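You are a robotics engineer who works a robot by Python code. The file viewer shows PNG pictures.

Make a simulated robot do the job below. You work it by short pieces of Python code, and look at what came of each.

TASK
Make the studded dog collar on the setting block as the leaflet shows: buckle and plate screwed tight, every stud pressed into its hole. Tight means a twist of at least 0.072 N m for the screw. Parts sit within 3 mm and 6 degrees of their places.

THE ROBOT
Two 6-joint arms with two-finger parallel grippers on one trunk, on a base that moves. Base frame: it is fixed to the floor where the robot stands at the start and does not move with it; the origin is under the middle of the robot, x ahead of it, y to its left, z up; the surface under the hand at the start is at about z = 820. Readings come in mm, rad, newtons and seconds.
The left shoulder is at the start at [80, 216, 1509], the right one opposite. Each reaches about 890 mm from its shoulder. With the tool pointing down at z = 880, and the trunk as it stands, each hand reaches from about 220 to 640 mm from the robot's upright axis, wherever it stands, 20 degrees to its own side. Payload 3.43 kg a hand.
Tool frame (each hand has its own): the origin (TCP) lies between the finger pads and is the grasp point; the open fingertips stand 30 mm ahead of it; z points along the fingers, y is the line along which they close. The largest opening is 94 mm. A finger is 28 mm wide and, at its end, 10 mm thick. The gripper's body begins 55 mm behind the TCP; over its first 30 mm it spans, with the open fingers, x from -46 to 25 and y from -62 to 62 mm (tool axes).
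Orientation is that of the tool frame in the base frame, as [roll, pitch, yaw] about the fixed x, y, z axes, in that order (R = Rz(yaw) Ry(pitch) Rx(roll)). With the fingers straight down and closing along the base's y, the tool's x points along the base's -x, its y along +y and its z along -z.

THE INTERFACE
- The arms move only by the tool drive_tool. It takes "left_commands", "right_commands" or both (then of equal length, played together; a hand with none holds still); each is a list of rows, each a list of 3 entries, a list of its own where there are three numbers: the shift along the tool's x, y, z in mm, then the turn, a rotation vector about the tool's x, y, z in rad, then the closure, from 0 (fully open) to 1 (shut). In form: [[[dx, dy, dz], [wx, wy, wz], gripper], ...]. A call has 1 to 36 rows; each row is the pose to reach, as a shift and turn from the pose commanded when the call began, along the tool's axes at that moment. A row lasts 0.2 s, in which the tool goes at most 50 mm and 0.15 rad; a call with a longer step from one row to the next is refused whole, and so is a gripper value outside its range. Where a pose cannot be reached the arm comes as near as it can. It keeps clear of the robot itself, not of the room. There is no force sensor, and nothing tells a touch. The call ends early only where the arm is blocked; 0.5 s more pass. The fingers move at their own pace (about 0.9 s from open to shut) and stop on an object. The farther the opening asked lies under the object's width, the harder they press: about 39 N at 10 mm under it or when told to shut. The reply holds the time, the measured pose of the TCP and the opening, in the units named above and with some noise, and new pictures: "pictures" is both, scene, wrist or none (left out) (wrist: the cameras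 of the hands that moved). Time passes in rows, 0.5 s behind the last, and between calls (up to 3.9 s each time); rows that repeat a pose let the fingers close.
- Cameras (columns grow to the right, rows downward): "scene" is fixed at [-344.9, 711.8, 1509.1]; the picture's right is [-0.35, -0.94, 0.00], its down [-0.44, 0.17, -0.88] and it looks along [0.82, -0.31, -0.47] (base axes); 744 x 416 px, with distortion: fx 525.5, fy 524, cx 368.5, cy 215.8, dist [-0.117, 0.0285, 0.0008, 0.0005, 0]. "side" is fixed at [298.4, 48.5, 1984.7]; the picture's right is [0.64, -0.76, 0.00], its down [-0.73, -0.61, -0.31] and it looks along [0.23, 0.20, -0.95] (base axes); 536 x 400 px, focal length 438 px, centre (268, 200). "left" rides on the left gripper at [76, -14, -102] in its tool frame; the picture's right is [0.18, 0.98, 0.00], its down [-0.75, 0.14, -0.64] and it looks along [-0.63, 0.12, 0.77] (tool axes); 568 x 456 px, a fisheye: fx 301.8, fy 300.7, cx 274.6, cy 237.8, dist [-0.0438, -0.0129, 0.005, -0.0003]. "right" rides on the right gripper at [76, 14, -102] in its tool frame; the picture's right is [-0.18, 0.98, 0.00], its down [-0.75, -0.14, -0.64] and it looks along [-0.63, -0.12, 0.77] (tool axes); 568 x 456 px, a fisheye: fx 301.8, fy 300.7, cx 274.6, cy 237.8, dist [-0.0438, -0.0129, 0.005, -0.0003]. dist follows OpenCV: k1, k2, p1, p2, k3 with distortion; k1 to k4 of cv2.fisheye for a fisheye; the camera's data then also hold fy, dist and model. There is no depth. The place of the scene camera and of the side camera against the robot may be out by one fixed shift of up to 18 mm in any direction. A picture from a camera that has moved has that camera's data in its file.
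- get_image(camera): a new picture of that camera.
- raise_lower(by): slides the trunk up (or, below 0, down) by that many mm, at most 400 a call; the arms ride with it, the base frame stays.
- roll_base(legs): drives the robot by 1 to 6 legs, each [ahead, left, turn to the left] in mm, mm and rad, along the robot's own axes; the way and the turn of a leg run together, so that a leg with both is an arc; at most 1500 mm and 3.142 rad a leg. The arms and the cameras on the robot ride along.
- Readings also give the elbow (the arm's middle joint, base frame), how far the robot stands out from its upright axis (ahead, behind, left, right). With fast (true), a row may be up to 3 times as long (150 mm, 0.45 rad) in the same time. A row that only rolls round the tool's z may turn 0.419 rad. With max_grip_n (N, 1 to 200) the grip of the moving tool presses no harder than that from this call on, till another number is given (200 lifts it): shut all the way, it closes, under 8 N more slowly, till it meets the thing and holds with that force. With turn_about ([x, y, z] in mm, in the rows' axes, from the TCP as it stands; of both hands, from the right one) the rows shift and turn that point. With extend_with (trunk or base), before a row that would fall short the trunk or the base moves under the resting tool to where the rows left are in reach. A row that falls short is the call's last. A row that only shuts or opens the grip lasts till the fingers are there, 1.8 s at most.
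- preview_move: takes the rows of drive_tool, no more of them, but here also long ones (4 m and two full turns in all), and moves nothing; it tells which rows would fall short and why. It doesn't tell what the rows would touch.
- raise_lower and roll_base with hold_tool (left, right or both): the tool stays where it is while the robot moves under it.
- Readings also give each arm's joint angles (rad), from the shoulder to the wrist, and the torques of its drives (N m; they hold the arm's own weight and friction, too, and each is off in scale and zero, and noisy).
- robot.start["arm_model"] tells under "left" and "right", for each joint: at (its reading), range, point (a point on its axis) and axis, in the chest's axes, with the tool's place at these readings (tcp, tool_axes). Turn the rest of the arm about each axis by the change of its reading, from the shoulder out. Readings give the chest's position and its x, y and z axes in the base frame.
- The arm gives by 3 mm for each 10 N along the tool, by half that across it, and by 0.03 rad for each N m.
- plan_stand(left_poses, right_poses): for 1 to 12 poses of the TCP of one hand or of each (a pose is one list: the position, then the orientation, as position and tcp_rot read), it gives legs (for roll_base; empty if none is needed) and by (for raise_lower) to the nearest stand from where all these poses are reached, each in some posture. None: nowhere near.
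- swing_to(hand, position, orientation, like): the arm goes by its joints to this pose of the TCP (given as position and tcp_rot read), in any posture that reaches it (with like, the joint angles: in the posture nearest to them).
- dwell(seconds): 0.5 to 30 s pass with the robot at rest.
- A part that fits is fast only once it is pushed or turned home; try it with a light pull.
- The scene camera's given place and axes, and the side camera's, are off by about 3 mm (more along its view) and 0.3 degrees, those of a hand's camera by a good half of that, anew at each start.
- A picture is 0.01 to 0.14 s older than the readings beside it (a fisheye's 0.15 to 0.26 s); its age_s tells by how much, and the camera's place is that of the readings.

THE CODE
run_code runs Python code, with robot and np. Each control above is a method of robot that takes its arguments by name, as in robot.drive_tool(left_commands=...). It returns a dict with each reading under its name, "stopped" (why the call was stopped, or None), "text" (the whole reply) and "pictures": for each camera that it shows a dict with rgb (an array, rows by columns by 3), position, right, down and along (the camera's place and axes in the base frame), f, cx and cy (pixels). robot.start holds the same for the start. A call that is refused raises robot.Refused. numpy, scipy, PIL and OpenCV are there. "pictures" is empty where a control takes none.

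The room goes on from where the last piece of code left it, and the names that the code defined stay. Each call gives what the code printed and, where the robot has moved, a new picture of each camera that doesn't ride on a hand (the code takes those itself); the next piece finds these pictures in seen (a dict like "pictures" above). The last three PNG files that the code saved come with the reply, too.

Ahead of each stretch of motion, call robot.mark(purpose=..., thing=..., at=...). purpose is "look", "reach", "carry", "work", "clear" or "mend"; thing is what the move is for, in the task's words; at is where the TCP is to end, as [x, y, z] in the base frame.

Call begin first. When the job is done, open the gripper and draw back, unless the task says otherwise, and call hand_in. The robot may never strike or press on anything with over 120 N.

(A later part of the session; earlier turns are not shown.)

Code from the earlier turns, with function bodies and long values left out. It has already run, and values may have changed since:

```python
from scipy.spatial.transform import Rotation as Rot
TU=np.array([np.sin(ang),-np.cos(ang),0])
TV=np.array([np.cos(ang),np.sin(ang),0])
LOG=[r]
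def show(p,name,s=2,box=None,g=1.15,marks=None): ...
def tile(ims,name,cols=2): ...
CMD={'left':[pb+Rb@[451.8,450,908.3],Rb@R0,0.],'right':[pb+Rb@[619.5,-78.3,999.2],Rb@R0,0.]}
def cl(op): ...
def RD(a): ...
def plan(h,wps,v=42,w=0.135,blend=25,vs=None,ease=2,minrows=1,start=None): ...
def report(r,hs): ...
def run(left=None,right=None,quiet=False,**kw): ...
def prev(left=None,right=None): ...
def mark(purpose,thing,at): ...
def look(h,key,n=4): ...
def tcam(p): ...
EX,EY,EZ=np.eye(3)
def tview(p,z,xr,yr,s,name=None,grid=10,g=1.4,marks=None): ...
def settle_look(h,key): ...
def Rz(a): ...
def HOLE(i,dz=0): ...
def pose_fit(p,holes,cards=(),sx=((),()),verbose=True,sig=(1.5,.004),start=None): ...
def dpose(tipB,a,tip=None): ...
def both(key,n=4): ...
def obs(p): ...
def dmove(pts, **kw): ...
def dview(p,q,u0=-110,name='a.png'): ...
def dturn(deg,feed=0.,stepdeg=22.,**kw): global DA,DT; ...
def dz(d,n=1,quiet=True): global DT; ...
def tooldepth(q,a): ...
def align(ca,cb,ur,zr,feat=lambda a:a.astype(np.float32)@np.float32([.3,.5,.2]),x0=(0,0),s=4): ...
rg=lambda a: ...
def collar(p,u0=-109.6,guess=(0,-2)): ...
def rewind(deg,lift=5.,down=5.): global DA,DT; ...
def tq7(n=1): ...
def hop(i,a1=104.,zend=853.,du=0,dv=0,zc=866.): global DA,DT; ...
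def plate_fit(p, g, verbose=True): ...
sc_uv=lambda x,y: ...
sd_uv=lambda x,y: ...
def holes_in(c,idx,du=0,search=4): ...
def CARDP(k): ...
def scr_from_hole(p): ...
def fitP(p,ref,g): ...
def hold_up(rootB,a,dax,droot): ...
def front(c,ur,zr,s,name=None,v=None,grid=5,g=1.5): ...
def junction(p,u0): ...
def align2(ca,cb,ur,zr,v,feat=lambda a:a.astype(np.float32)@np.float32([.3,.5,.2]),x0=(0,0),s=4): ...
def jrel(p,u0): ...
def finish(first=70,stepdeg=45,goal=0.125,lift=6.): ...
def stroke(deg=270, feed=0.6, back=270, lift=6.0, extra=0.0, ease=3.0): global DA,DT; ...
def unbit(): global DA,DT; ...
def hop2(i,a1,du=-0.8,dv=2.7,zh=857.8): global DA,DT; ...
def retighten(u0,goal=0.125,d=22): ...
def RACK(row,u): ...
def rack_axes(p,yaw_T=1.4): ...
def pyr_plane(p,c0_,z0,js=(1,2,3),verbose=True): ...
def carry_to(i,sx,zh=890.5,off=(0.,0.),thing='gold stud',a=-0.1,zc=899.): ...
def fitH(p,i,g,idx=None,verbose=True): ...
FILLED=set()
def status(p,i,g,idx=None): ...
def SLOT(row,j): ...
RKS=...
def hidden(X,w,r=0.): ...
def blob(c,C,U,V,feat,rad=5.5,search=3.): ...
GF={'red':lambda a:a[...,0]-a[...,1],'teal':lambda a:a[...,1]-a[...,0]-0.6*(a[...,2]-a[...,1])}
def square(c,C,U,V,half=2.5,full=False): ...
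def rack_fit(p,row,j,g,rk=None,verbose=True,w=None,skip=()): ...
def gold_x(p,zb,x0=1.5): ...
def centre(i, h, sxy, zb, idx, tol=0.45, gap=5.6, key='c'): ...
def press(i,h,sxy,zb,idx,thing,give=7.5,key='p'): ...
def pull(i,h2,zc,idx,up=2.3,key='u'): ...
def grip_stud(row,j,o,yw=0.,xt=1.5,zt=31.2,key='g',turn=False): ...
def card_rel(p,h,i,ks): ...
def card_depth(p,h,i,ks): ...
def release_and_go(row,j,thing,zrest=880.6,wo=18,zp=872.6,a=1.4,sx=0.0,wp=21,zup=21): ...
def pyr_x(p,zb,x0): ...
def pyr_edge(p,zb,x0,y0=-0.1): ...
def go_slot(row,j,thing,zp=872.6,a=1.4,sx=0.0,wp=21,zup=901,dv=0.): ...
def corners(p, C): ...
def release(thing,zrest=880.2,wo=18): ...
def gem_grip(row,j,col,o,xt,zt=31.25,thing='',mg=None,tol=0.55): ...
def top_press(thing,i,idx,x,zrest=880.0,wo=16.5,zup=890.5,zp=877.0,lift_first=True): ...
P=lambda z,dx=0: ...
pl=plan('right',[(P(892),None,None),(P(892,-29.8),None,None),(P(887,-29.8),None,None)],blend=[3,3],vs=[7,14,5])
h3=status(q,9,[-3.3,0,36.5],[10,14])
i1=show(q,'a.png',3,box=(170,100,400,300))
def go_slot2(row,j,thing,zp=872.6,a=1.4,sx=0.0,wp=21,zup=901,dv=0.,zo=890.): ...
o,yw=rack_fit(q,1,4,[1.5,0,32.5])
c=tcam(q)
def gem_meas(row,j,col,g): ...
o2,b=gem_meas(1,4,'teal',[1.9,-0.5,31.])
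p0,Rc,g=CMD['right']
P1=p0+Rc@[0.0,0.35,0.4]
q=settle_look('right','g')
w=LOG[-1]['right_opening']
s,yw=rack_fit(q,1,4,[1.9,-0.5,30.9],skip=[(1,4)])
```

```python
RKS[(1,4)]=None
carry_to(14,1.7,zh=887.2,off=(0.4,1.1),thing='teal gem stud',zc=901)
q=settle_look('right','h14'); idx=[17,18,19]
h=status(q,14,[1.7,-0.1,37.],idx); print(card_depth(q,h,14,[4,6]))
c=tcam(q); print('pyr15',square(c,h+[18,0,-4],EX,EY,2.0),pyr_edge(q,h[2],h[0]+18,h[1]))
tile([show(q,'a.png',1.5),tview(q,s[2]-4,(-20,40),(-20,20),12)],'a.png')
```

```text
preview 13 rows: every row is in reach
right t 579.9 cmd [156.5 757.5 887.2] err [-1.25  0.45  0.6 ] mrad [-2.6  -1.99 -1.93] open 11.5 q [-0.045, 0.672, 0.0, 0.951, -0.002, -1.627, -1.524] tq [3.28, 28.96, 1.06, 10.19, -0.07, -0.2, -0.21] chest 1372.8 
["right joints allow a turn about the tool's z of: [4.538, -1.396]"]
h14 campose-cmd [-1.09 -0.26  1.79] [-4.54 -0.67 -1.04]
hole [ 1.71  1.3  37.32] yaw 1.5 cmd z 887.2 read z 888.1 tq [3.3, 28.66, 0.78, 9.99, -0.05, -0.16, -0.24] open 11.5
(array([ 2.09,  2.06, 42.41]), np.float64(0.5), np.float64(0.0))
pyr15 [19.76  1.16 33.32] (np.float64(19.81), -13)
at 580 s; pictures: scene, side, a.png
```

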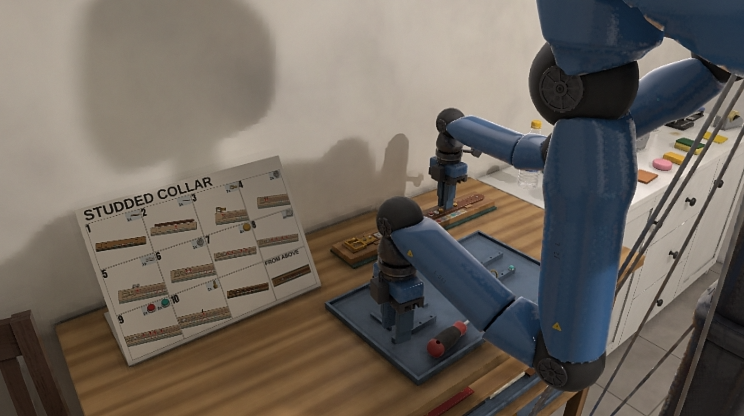

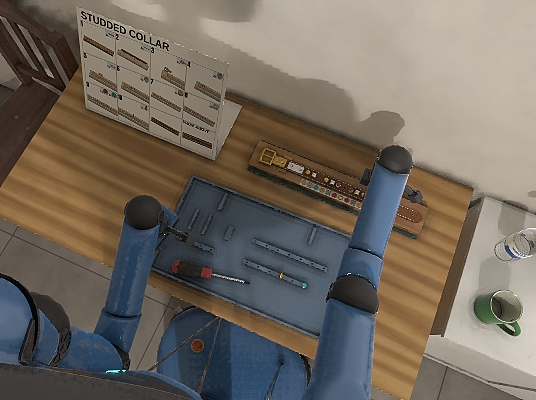

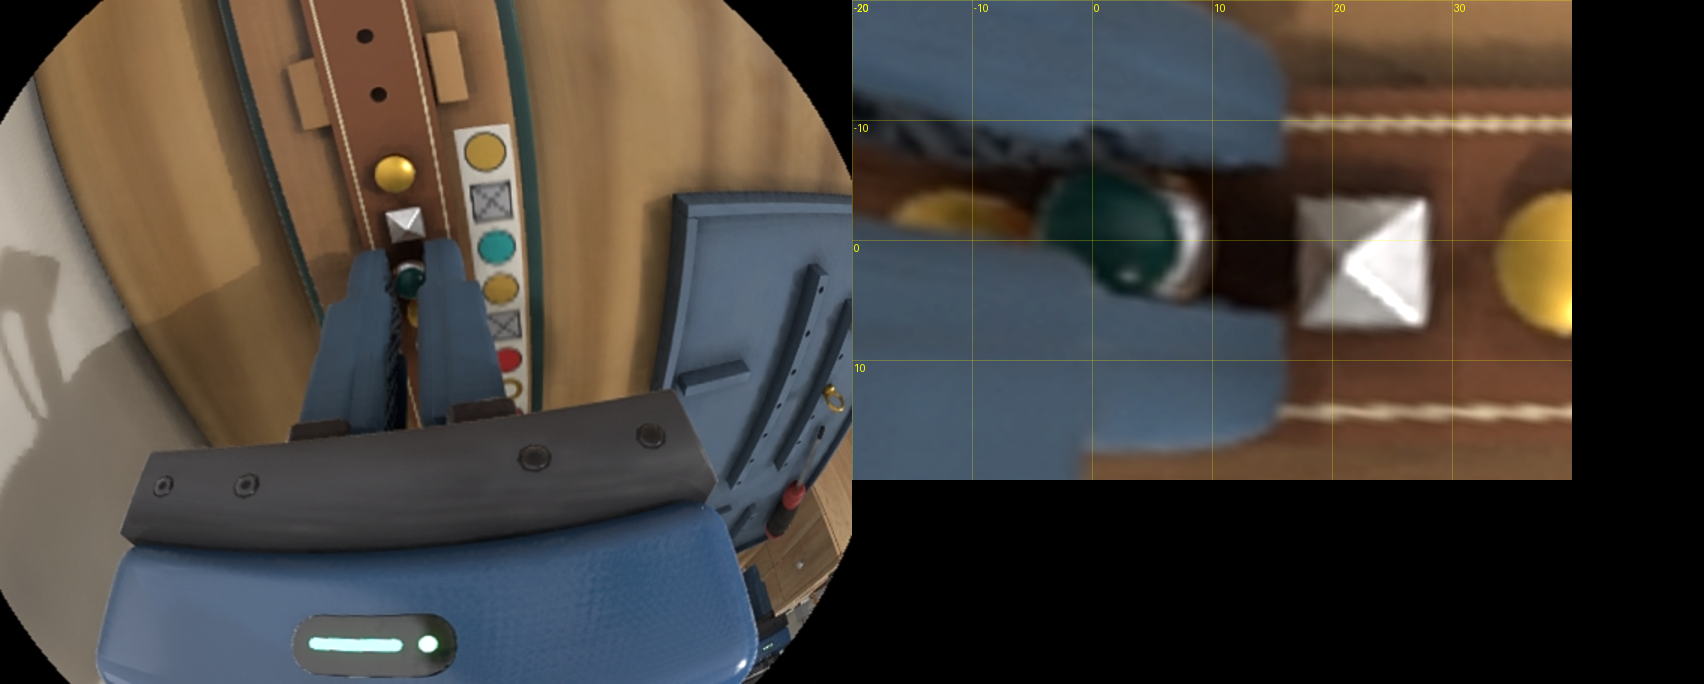

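```python
sxy=np.array([1.7,-0.1]); zb=s[2]-0.33
h=centre(14,h,sxy,zb,idx,tol=0.6,gap=6.6)
p0,Rc,g=CMD['right']; d=0.7*(h[:2]-sxy); dz_=h[2]-zb
mark('work','teal gem stud',p0-[0,0,dz_])
run(right=[[p0+Rc@[d[0],d[1],z],Rc,g] for z in(1.,dz_*.4,dz_*.75,dz_+1.2)],quiet=True)
q=look('right','pa',3); h1=status(q,14,[sxy[0],sxy[1],zb+.5],idx); print(card_depth(q,h1,14,[4,6]))
tile([show(q,'a.png',3,box=(170,100,400,300)),tview(q,s[2]-4,(-20,40),(-20,20),12)],'a.png')
```

```text
["right joints allow a turn about the tool's z of: [4.538, -1.396]"]
c campose-cmd [-1.82  2.3  -0.15] [-3.78 -2.25 -1.26]
hole [ 1.54 -0.12 37.13] yaw 1.3 cmd z 886.9 read z 886.7 tq [3.1, 29.16, 0.75, 9.66, -0.08, -0.17, -0.25] open 11.5
["right joints allow a turn about the tool's z of: [4.538, -1.396]"]
pa campose-cmd [-0.98  0.89  2.25] [-5.12 -1.74 -0.17]
hole [ 1.69 -0.44 31.85] yaw 3.1 cmd z 879.0 read z 879.5 tq [3.57, 26.04, 1.49, 8.37, 0.05, 0.21, -0.26] open 11.5
(array([ 2.04, -0.13, 36.92]), np.float64(1.7), np.float64(0.0))
at 582 s; pictures: scene, side, a.png
```

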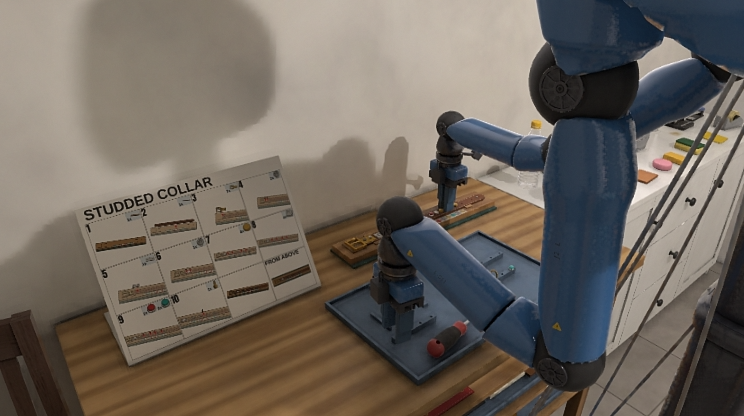

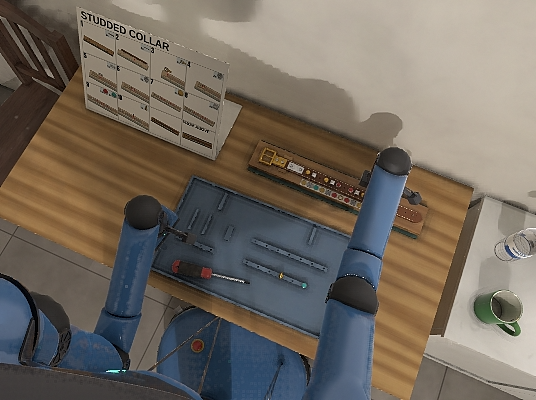

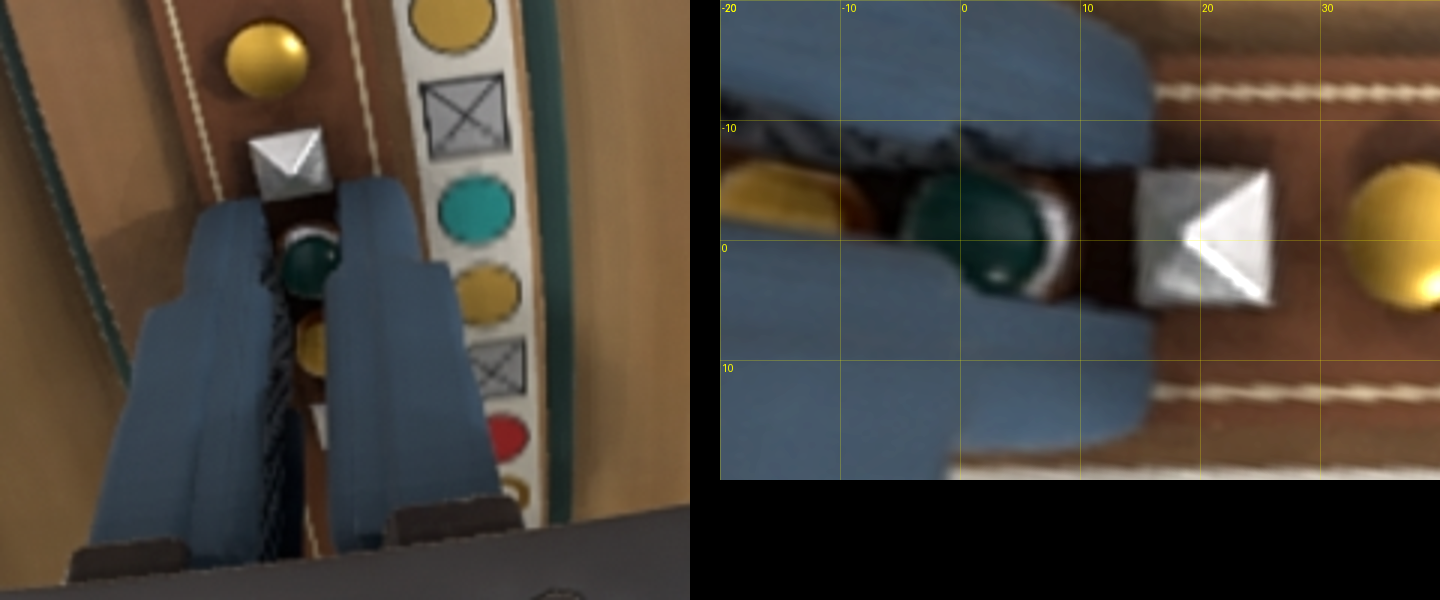

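```python
p0,Rc,g=CMD['right']
run(right=[[p0+Rc@[0,-0.3,z],Rc,g] for z in(2.5,5.2,7.8)],quiet=True)
q=look('right','pb'); h2=status(q,14,[1.7,-0.1,30.5],idx); print(card_depth(q,h2,14,[4,6]),square(tcam(q),h2+[18,0,-4],EX,EY,2.0))
tile([show(q,'a.png',3,box=(170,100,400,300)),tview(q,s[2]-4,(-20,40),(-20,20),12)],'a.png')
```

```text
["right joints allow a turn about the tool's z of: [4.538, -1.396]"]
pb campose-cmd [-0.82 -0.14  9.13] [-2.36 -1.24 -1.37]
hole [ 1.73 -0.08 30.17] yaw 3.8 cmd z 871.2 read z 879.3 tq [3.76, 19.77, 0.88, 5.72, 0.1, 0.99, -0.29] open 11.7
(array([ 2.1 , -0.1 , 35.26]), np.float64(0.7), np.float64(0.0)) [19.81 -0.22 26.17]
at 583 s; pictures: scene, side, a.png
```

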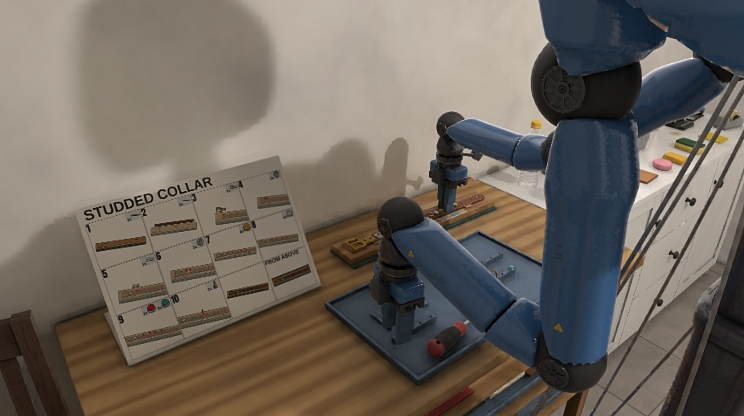

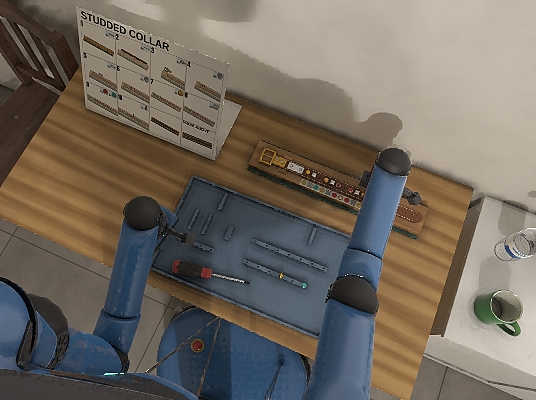

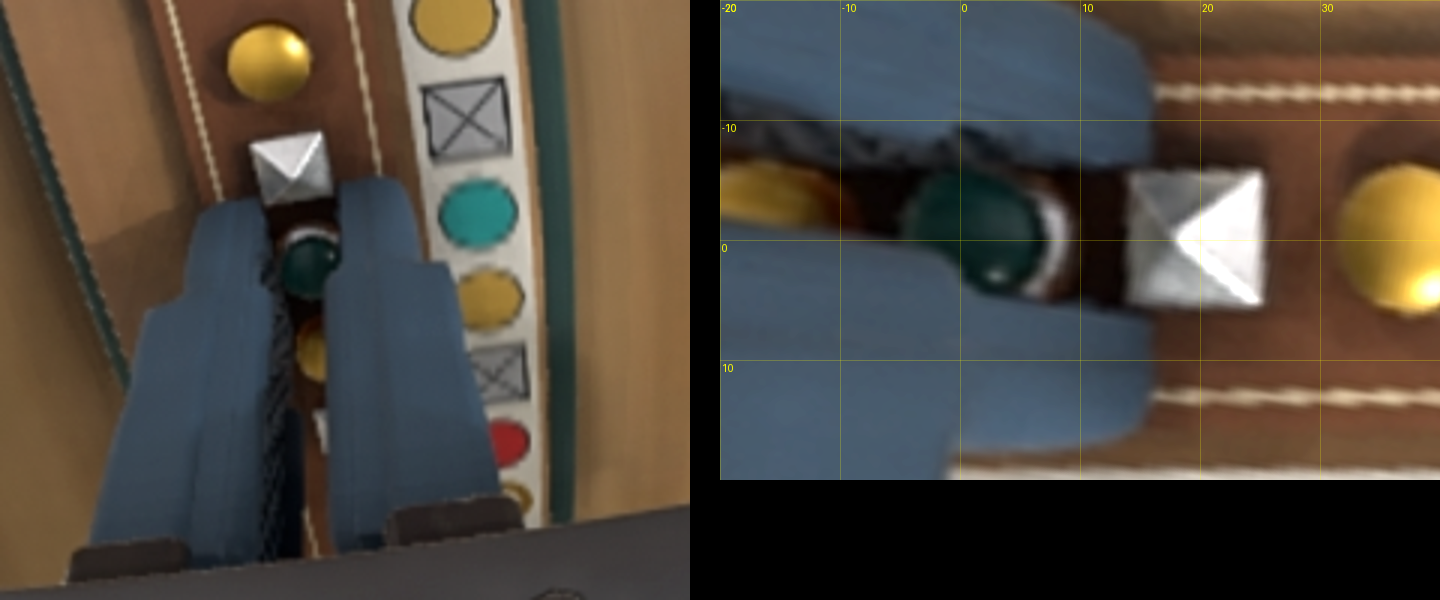

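```python
def cross_press(thing,dx,zrest=880.0,wo=16.5,zup=891.5,lift_first=True):
    p0,Rc,g=CMD['right']; P=lambda z,k=0:np.r_[(p0+Rc@[k*dx,0,0])[:2],z]
    mark('work',thing,P(886,1))
    rows=[[P((p0[2]+zrest)/2),Rc,g],[P(zrest),Rc,g]] if lift_first else []
    rows+=[[P(zrest),Rc,cl(wo)],[P((zrest+zup)/2),Rc,cl(wo)],[P(zup,1),Rc,cl(wo)]]
    Rz=lambda a:Rc@Rot.from_rotvec([0,0,a]).as_matrix()
    rows+=[[P(zup,1),Rz(a*np.pi/2),cl(wo*(1-a))] for a in(0.13,0.38,0.63,0.87,1.0)]
    run(right=rows,quiet=True)
    return look('right','xa',3)
q=cross_press('teal gem stud',1.7); report(LOG[-1],['right'])
tile([show(q,'a.png',1.5),tview(q,37,(-30,50),(-50,50),7)],'a.png')
```

```text
["right joints allow a turn about the tool's z of: [2.967, -2.967]"]
xa campose-cmd [-0.38 -1.04  0.57] [-1.69 -0.08  0.01]
right t 586.5 cmd [158.1  756.55 891.5 ] err [-0.82  0.48 -0.5 ] mrad [-4.    0.6   0.87] open 0.0 q [-0.042, 0.663, 0.0, 0.981, 0.0, -1.646, 0.042] tq [2.75, 29.0, 0.94, 9.94, -0.03, -0.03, -0.24] chest 1373.5
at 586 s; pictures: scene, side, a.png
```

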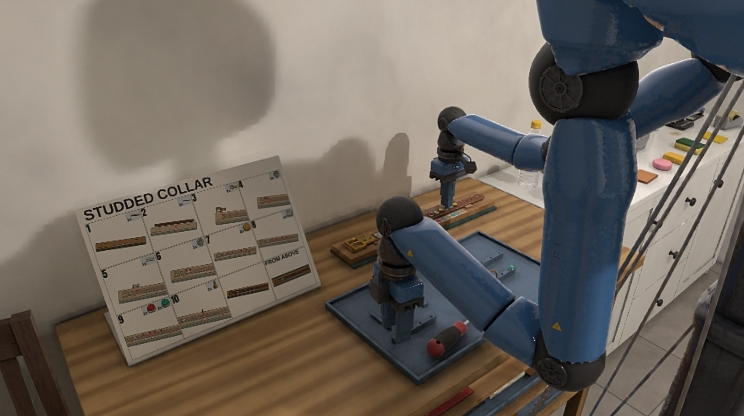

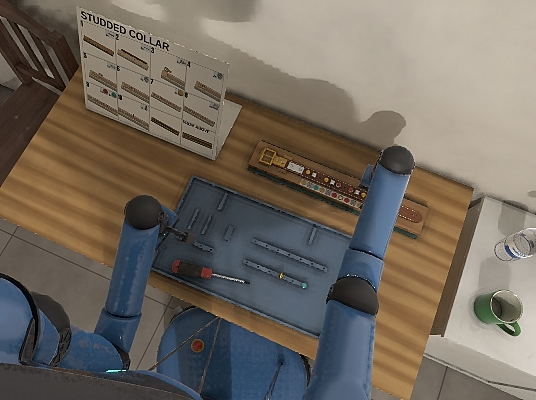

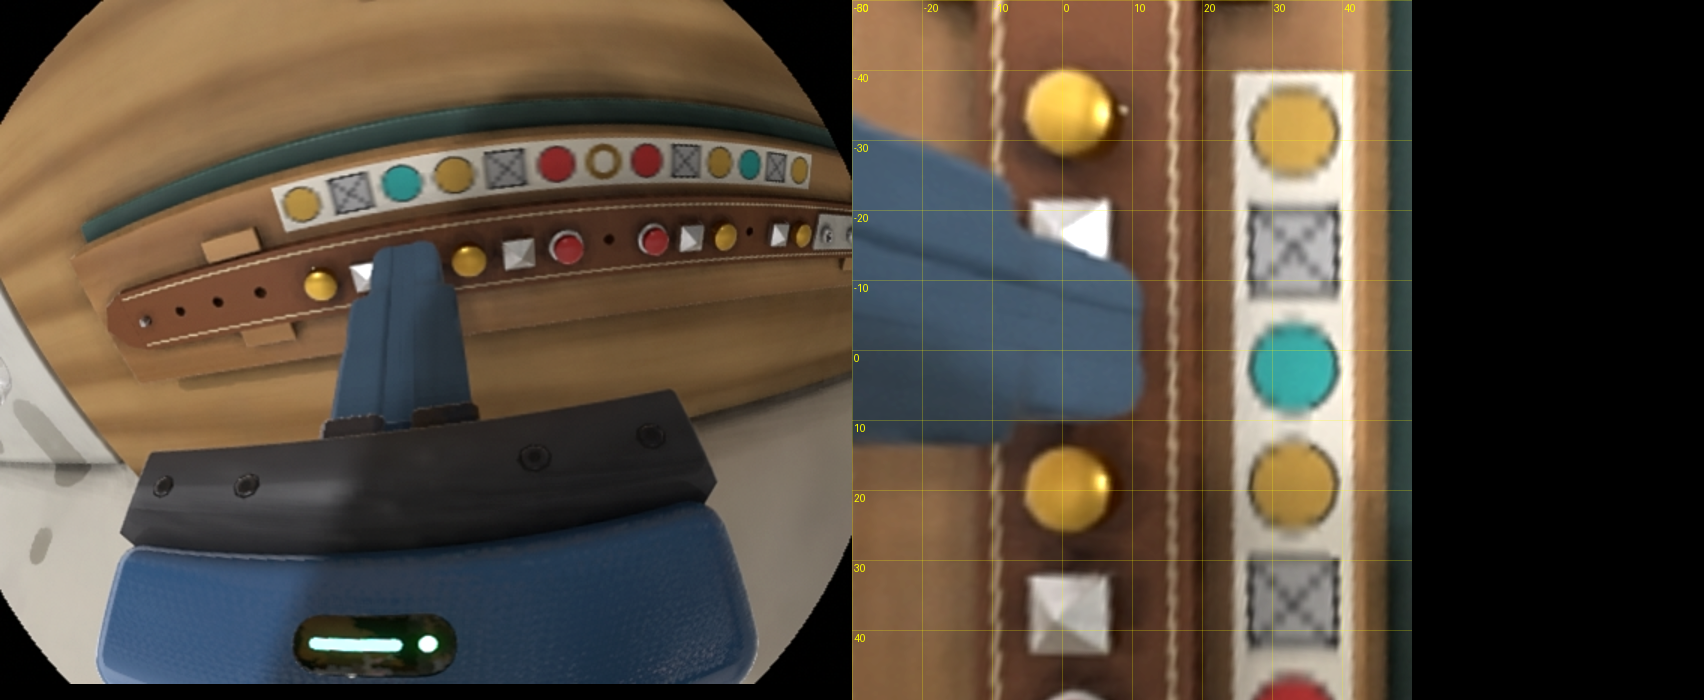

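```python
p0,Rc,g=CMD['right']; P=lambda z,k=1:np.r_[(p0+k*(Rc@[0.3,1.6,0]))[:2],z]
run(right=[[P(890,.6),Rc,1.0]]+[[P(z),Rc,1.0] for z in(887.5,884,880.5,877.3)],quiet=True)
q=look('right','xb'); report(LOG[-1],['right'])
c=tcam(q)
print([square(c,np.array([0.5,y,32.3]),EX,EY,2.5) for y in(36,108)], blob(c,np.array([0.5,54,31.4]),EX,EY,GF['red']))
tile([show(q,'a.png',1.5),tview(q,32.3,(-30,50),(-50,50),7)],'a.png')
```

```text
["right joints allow a turn about the tool's z of: [2.967, -2.967]"]
xb campose-cmd [-1.06 -0.42 11.01] [ 3.84 -1.05  1.51]
right t 587.6 cmd [156.5  756.26 877.3 ] err [-0.02 -1.18  8.7 ] mrad [ 3.   -1.6  -1.13] open 0.0 q [-0.044, 0.665, 0.0, 0.953, 0.0, -1.618, 0.044] tq [2.53, 17.89, 0.94, 3.56, 0.28, 0.9, -0.27] chest 1373.3 
[array([-0.13, 36.1 , 32.3 ]), array([ -0.38, 108.11,  32.3 ])] [-0.45 54.47 31.4 ]
at 588 s; pictures: scene, side, a.png
```

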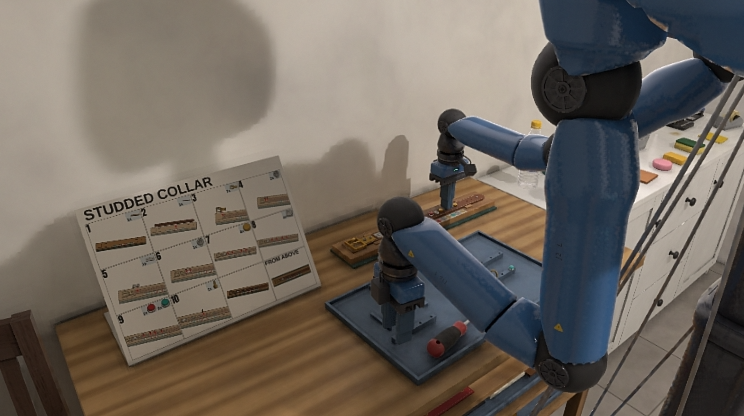

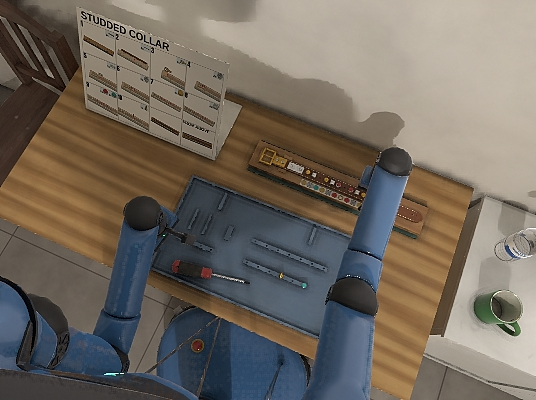

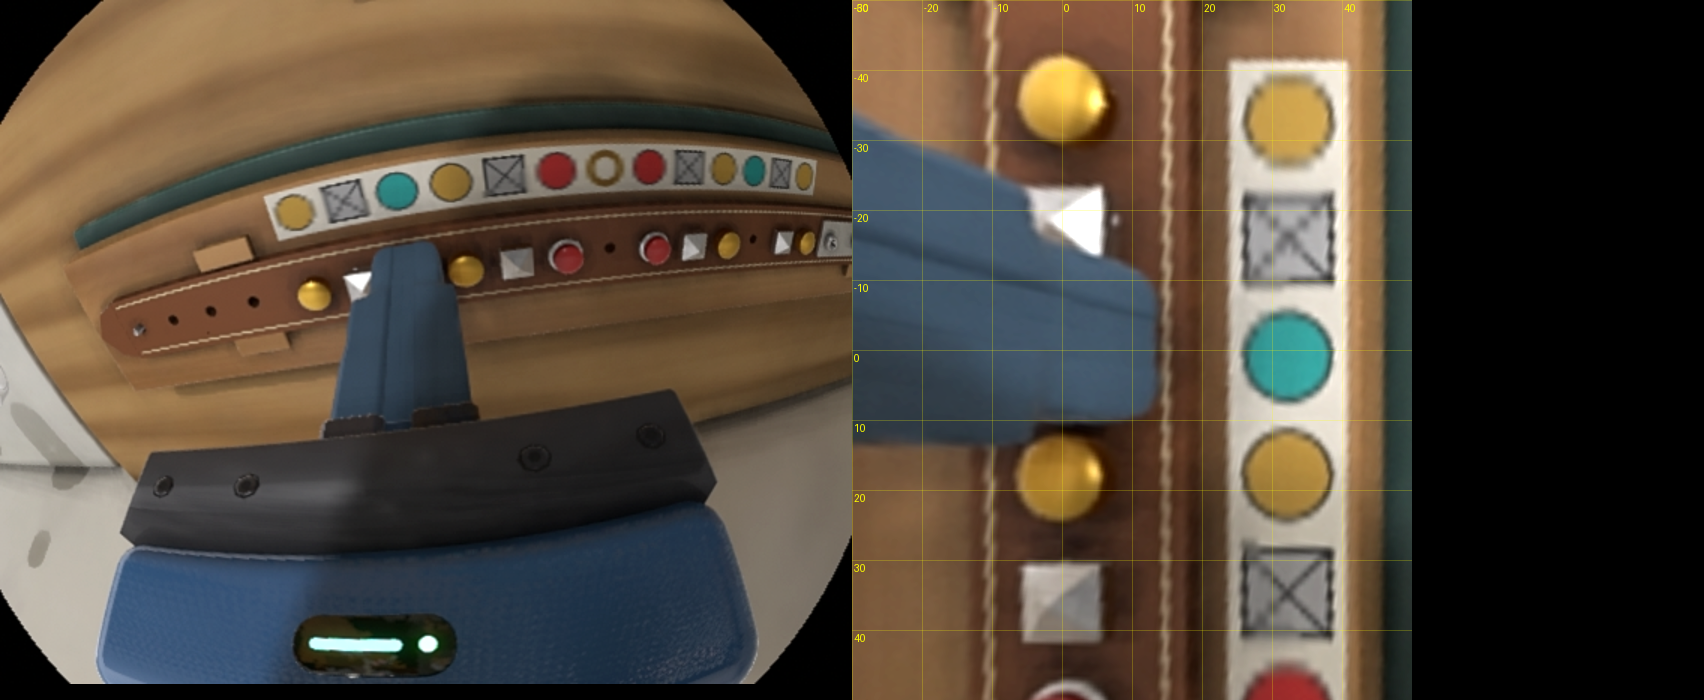

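```python
FILLED.add(14)
def go_slot3(row,j,thing,zp=872.6,a=1.4,sx=0.0,wp=21,zup=903,dv=0.,zo=890.,zov=63):
    p0,Rc,g=CMD['right']; s=SLOT(row,j)-sx*TU+dv*TV
    mark('reach',thing,s+[0,0,31])
    pl=plan('right',[(np.r_[p0[:2],zo],None,None),(np.r_[p0[:2],zup],None,None),(s+[0,0,zov],RD(a),cl(wp)),(np.r_[s[:2],zp],RD(a),cl(wp))],blend=[2,6,8],vs=[9,13,42,12])
    rr=prev(right=pl); assert 'every row' in rr['text']
    run(right=pl)
go_slot3(1,5,'teal gem stud',sx=-2.0,dv=1.0,zp=871.3)
q=settle_look('right','r15'); o,yw=rack_fit(q,1,5,[-1.5,0,32.]); c=tcam(q)
print(blob(c,o-[0,0,4.9],EX,EY,GF['teal']))
tile([show(q,'a.png',1.5),tview(q,o[2]-4,(-20,50),(-20,20),12)],'a.png')
```

```text
preview 19 rows: every row is in reach
right t 591.9 cmd [ 84.08 469.97 871.3 ] err [-0.34 -0.84  0.2 ] mrad [ 2.59  0.06 -2.11] open 21.3 q [-0.332, -0.138, 0.0, 2.039, -0.002, -1.897, -1.264] tq [3.44, 10.02, 0.68, 9.55, -0.03, 0.01, -0.28] chest 1373.0 
["right joints allow a turn about the tool's z of: [4.189, -1.745]"]
r15 campose-cmd [-0.06 -1.56  0.51] [ 2.25 -1.55 -1.83]
rackfit [-1.04 -1.   31.56] yaw -3.2 tilt [ 2.4 -1.1] [((0, 4), [0.0, 0.1]), ((0, 5), [0.1, 0.0]), ((0, 6), [-0.0, -0.1]), ((1, 4), [-0.0, -0.0]), ((1, 5), [-1.0, 0.1])]
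[-1.05 -0.52 26.66]
at 592 s; pictures: scene, side, a.png
```

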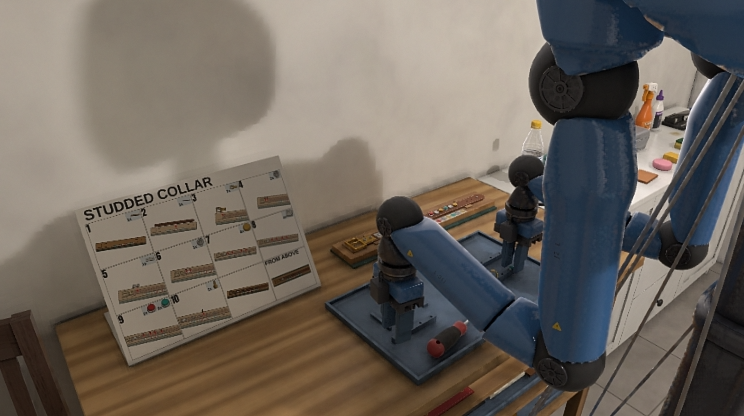

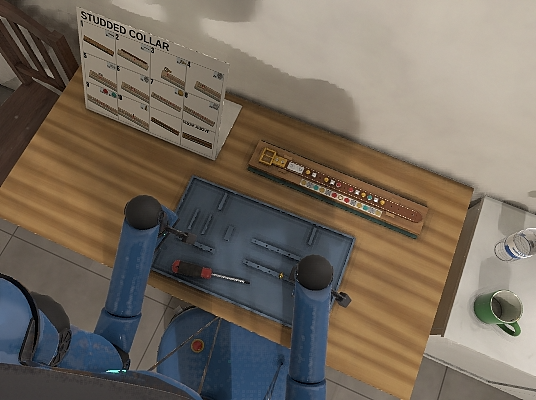

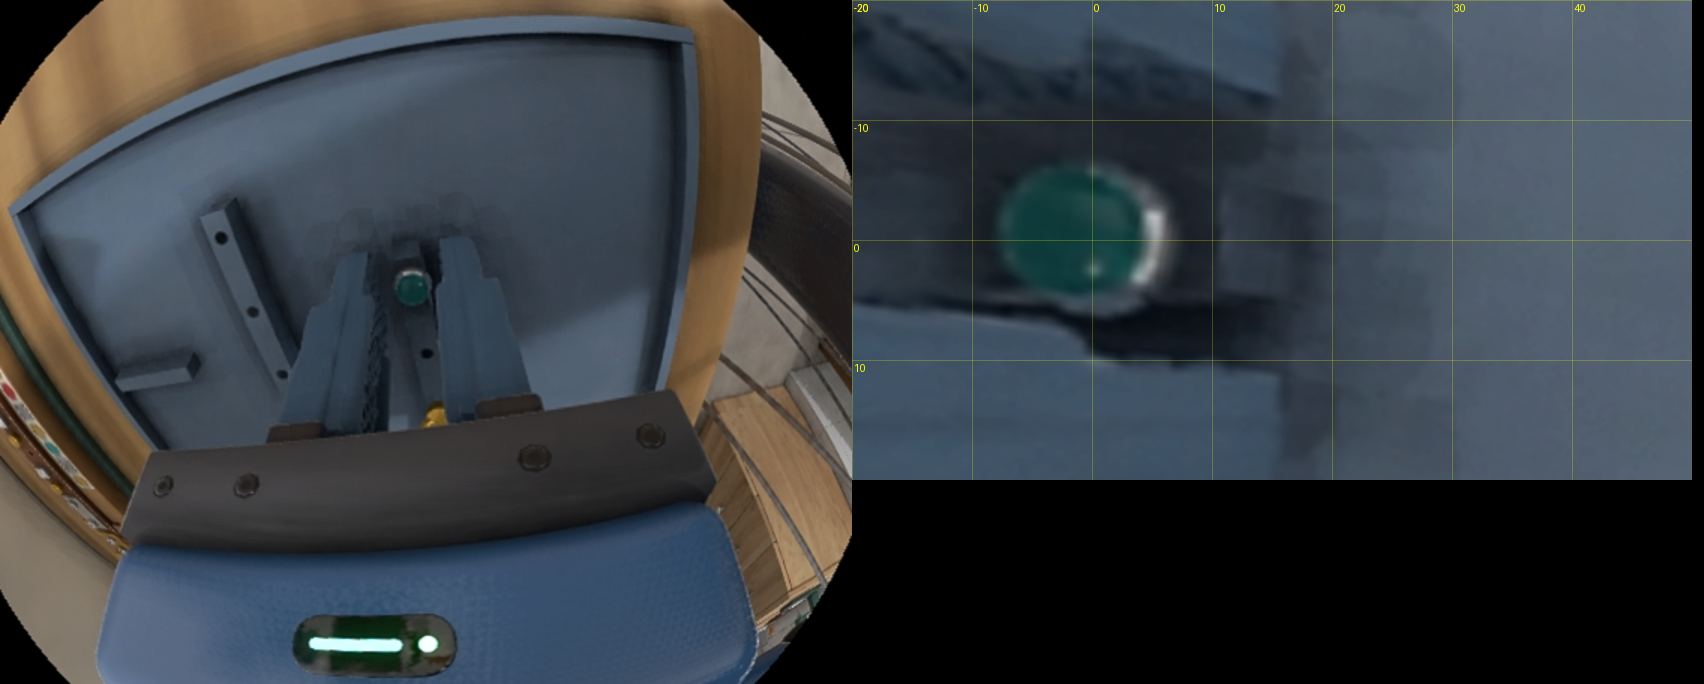

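```python
p0,Rc,g=CMD['right']; P1=p0+Rc@[0.3,-0.35,1.4]
run(right=[[P1,Rc,cl(18)],[P1,Rc,1.0]],quiet=True,max_grip_n=28)
q=settle_look('right','g'); w=LOG[-1]['right_opening']
s,yw=rack_fit(q,1,5,[-1.3,-0.5,30.5],skip=[(1,5)]); print('opening',w,LOG[-1]['right_joint torques'])
i1=show(q,'a.png',3,box=(170,100,400,300)); i2=tview(q,s[2]-4,(-20,40),(-20,20),12); tile([i1,i2],'a.png')
assert 10.8<w<12.6 and 29<s[2]<31.6
RKS[(1,5)]=None
carry_to(6,s[0],zh=886.8,off=(0.4,0.9),thing='teal gem stud',zc=901)
q=settle_look('right','h6'); idx=[10]
h=status(q,6,[s[0],-0.1,37.],idx); print(card_depth(q,h,6,[-4,-3,-1]))
c=tcam(q); print('pyr8',square(c,h+[36,0,-4],EX,EY,2.0),blob(c,h+[54,0,-4.9],EX,EY,GF['red']))
tile([i1,show(q,'a.png',1.5),i2,tview(q,s[2]-4,(-20,40),(-20,20),12)],'a.png')
```

```text
["right joints allow a turn about the tool's z of: [4.189, -1.745]"]
g campose-cmd [-0.82 -1.46  0.41] [ 1.97 -1.49 -0.88]
rackfit [-1.91 -0.14 31.14] yaw -2.0 tilt [1.3 0.1] [((0, 4), [0.0, 0.1]), ((0, 5), [-0.2, -0.1]), ((0, 6), [0.1, 0.0])]
opening 11.3 [2.98, 10.13, 0.73, 9.48, -0.12, -0.12, -0.21]
preview 13 rows: every row is in reach
right t 597.3 cmd [ 16.11 757.3  886.8 ] err [-1.31  1.24 -1.1 ] mrad [-1.59  3.   -0.93] open 11.3 q [-0.281, 0.77, 0.0, 0.77, 0.003, -1.539, -1.288] tq [3.49, 30.48, 0.73, 9.44, -0.05, 0.04, -0.26] chest 1373.0 
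["right joints allow a turn about the tool's z of: [4.189, -1.571]"]
h6 campose-cmd [-1.06  0.41  1.14] [-2.1   3.56 -1.06]
hole [-2.67 -0.08 36.43] yaw 2.0 cmd z 886.8 read z 885.5 tq [2.77, 30.34, 0.79, 10.1, -0.03, -0.17, -0.26] open 11.3
(array([-2.39,  0.62, 41.62]), np.float64(0.5), np.float64(0.14))
pyr8 [33.35 -0.08 32.43] [51.38 -0.05 31.53]
at 598 s; pictures: scene, side, a.png
```

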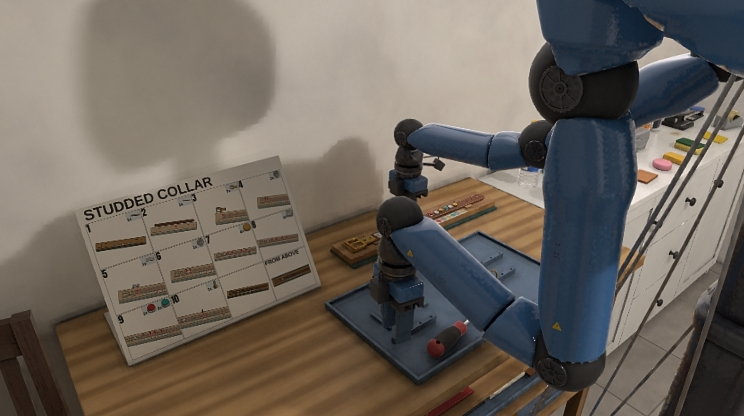

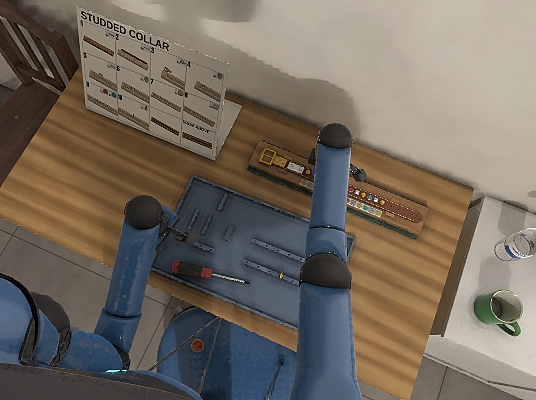

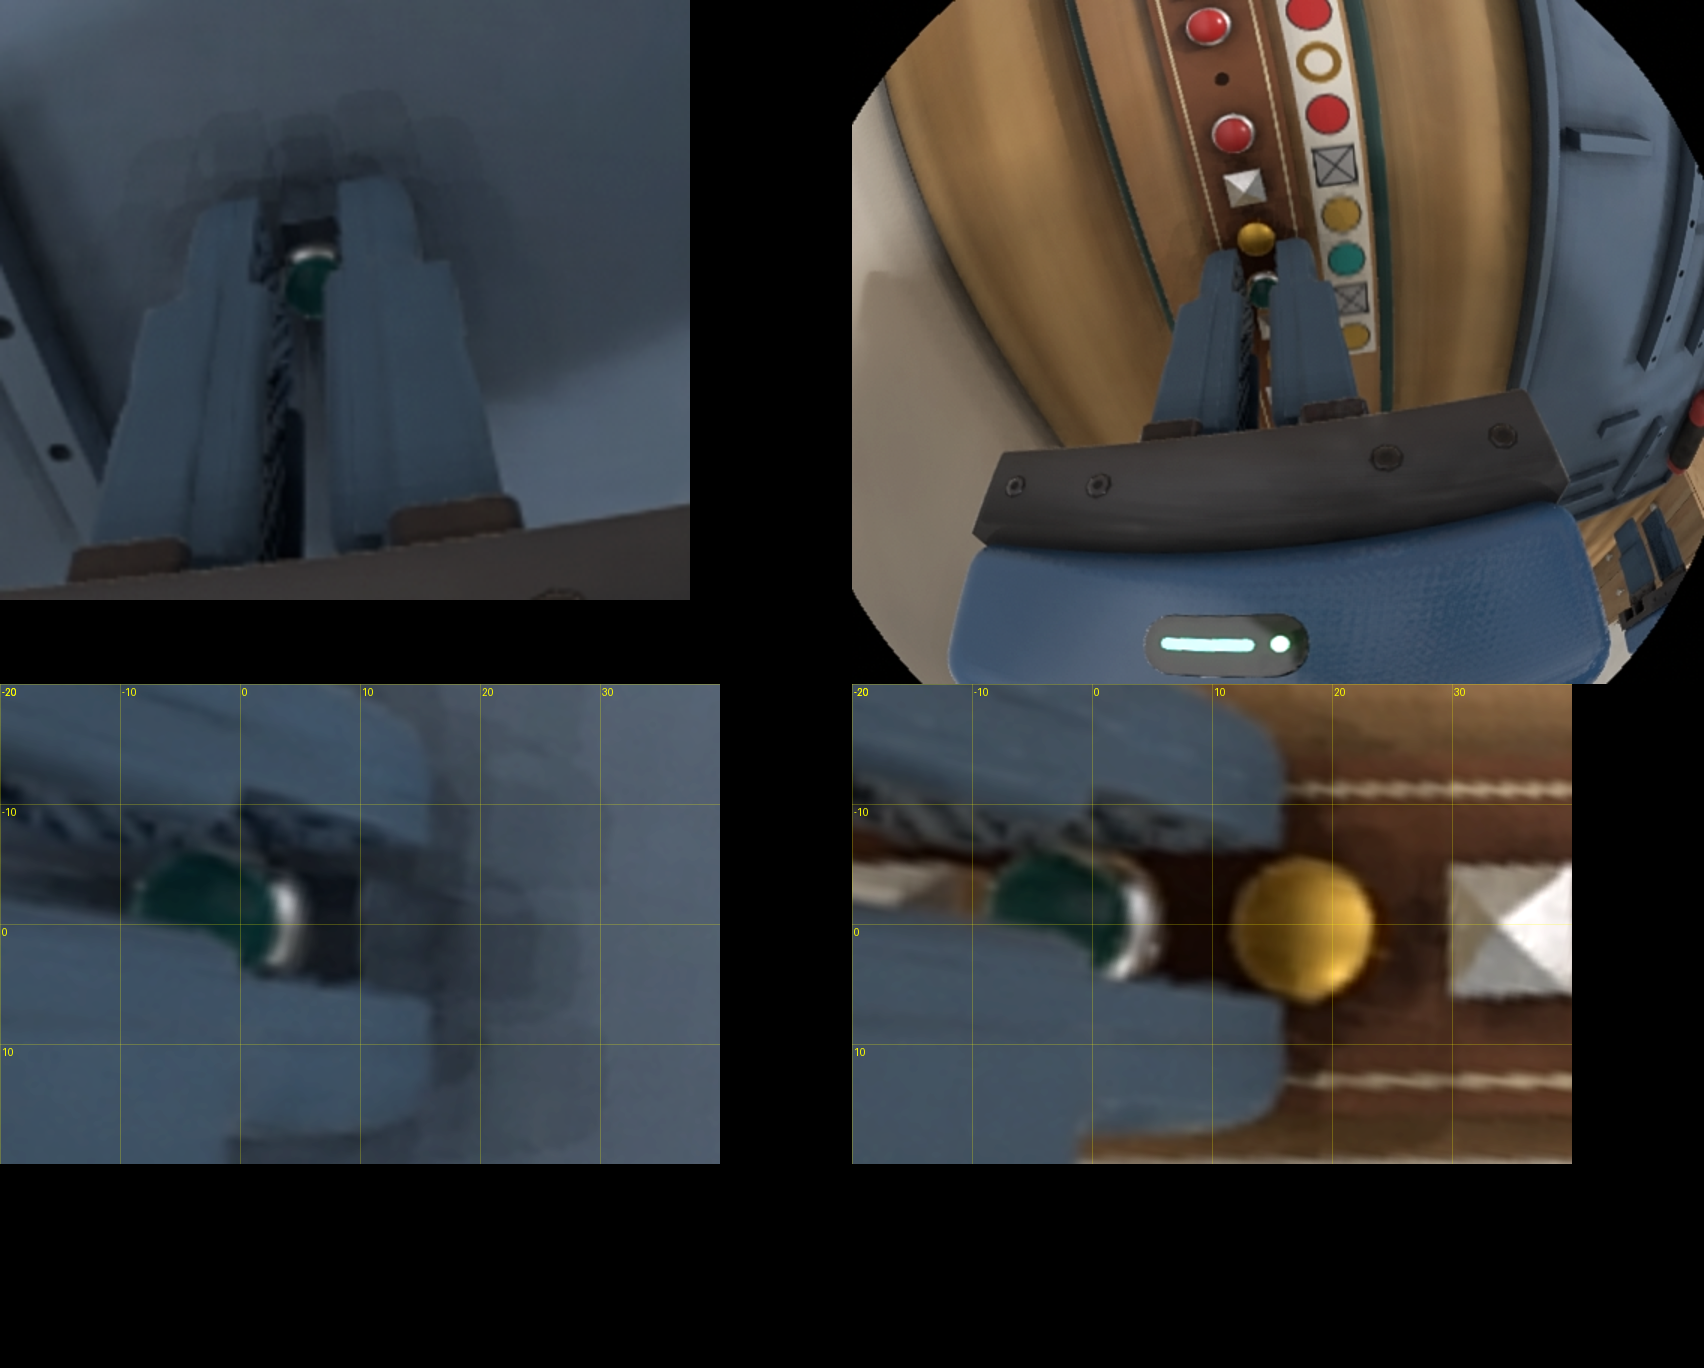

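```python
sxy=np.array([-2.2,-0.1]); zb=30.6
p0,Rc,g=CMD['right']; d=0.8*(h[:2]-sxy); dz_=h[2]-zb
mark('work','teal gem stud',p0-[0,0,dz_])
run(right=[[p0+Rc@[d[0],d[1],z],Rc,g] for z in(1.,dz_*.4,dz_*.75,dz_+0.8)],quiet=True)
q=look('right','pa',3); h1=status(q,6,[sxy[0],sxy[1],zb+.5],idx); print(card_depth(q,h1,6,[-4,-3,-1]))
tile([show(q,'a.png',3,box=(170,100,400,300)),tview(q,s[2]-4,(-20,40),(-20,20),12)],'a.png')
```

```text
["right joints allow a turn about the tool's z of: [4.189, -1.571]"]
pa campose-cmd [-0.56 -1.    4.16] [ 0.64  0.29 -1.17]
hole [-2.23 -0.15 33.25] yaw 1.2 cmd z 880.2 read z 882.7 tq [2.7, 27.58, 0.55, 7.94, 0.4, -0.11, -0.26] open 11.4
(array([-2.01,  0.55, 38.4 ]), np.float64(0.8), np.float64(0.11))
at 599 s; pictures: scene, side, a.png
```

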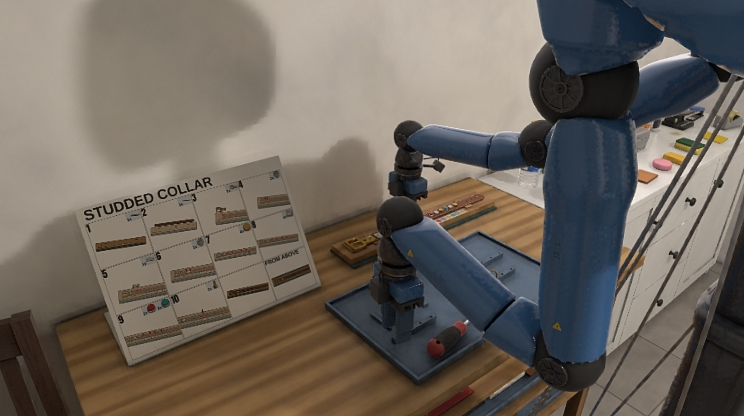

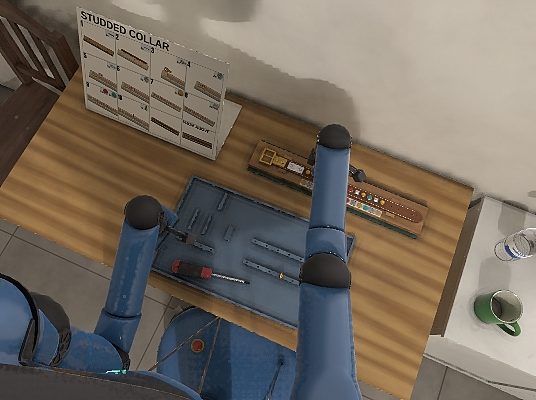

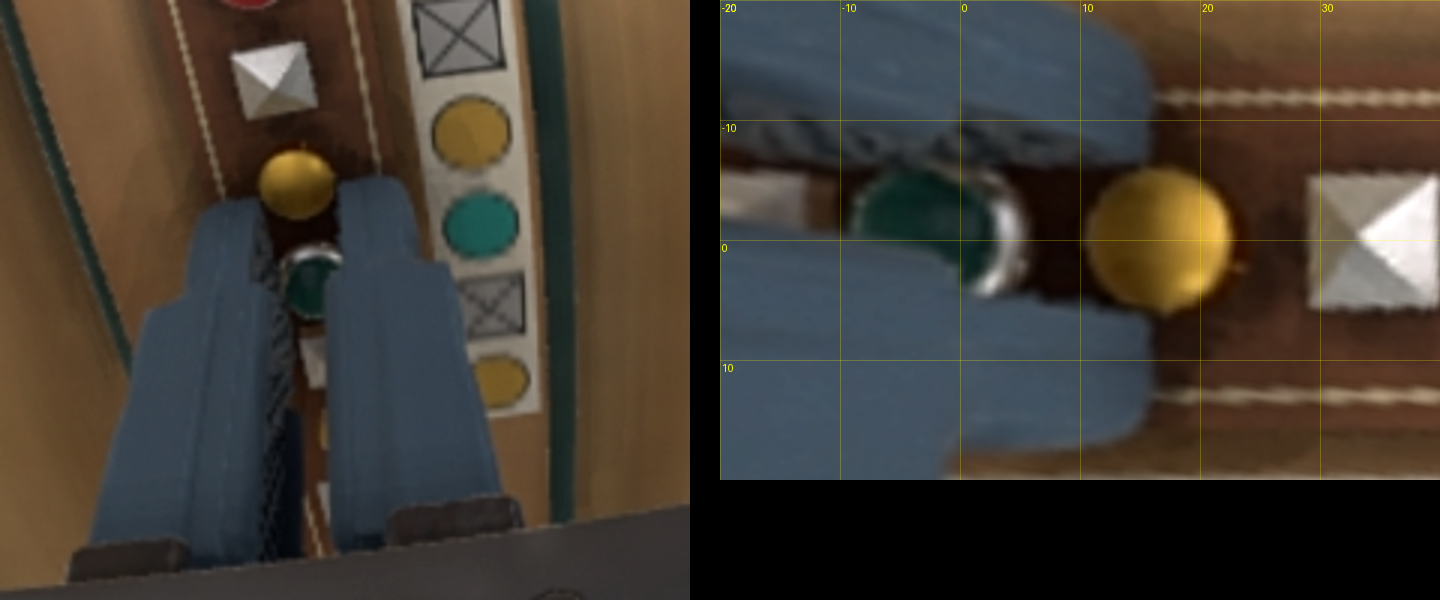

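```python
p0,Rc,g=CMD['right']; P1=np.r_[p0[:2],882.0]
run(right=[[P1,Rc,g],[P1,Rc,cl(18)]],quiet=True)
q=look('right','pb',3); h1=status(q,6,[sxy[0],sxy[1],33],idx); print(card_depth(q,h1,6,[-4,-3,-1]), blob(tcam(q),h1-[0,0,4.9],EX,EY,GF['teal']))
tile([show(q,'a.png',3,box=(170,100,400,300)),tview(q,h1[2]-4,(-20,40),(-20,20),12)],'a.png')
```

```text
["right joints allow a turn about the tool's z of: [4.189, -1.571]"]
pb campose-cmd [ 0.11 -2.67 -0.03] [ 0.23  2.19 -2.31]
hole [-2.63 -0.58 31.64] yaw 4.5 cmd z 882.0 read z 882.2 tq [3.12, 31.37, 1.61, 9.32, -0.04, -0.08, -0.29] open 17.3
(array([-2.34, -0.94, 36.19]), np.float64(10.9), np.float64(0.32)) [-2.16 -0.33 26.74]
at 600 s; pictures: scene, side, a.png
```

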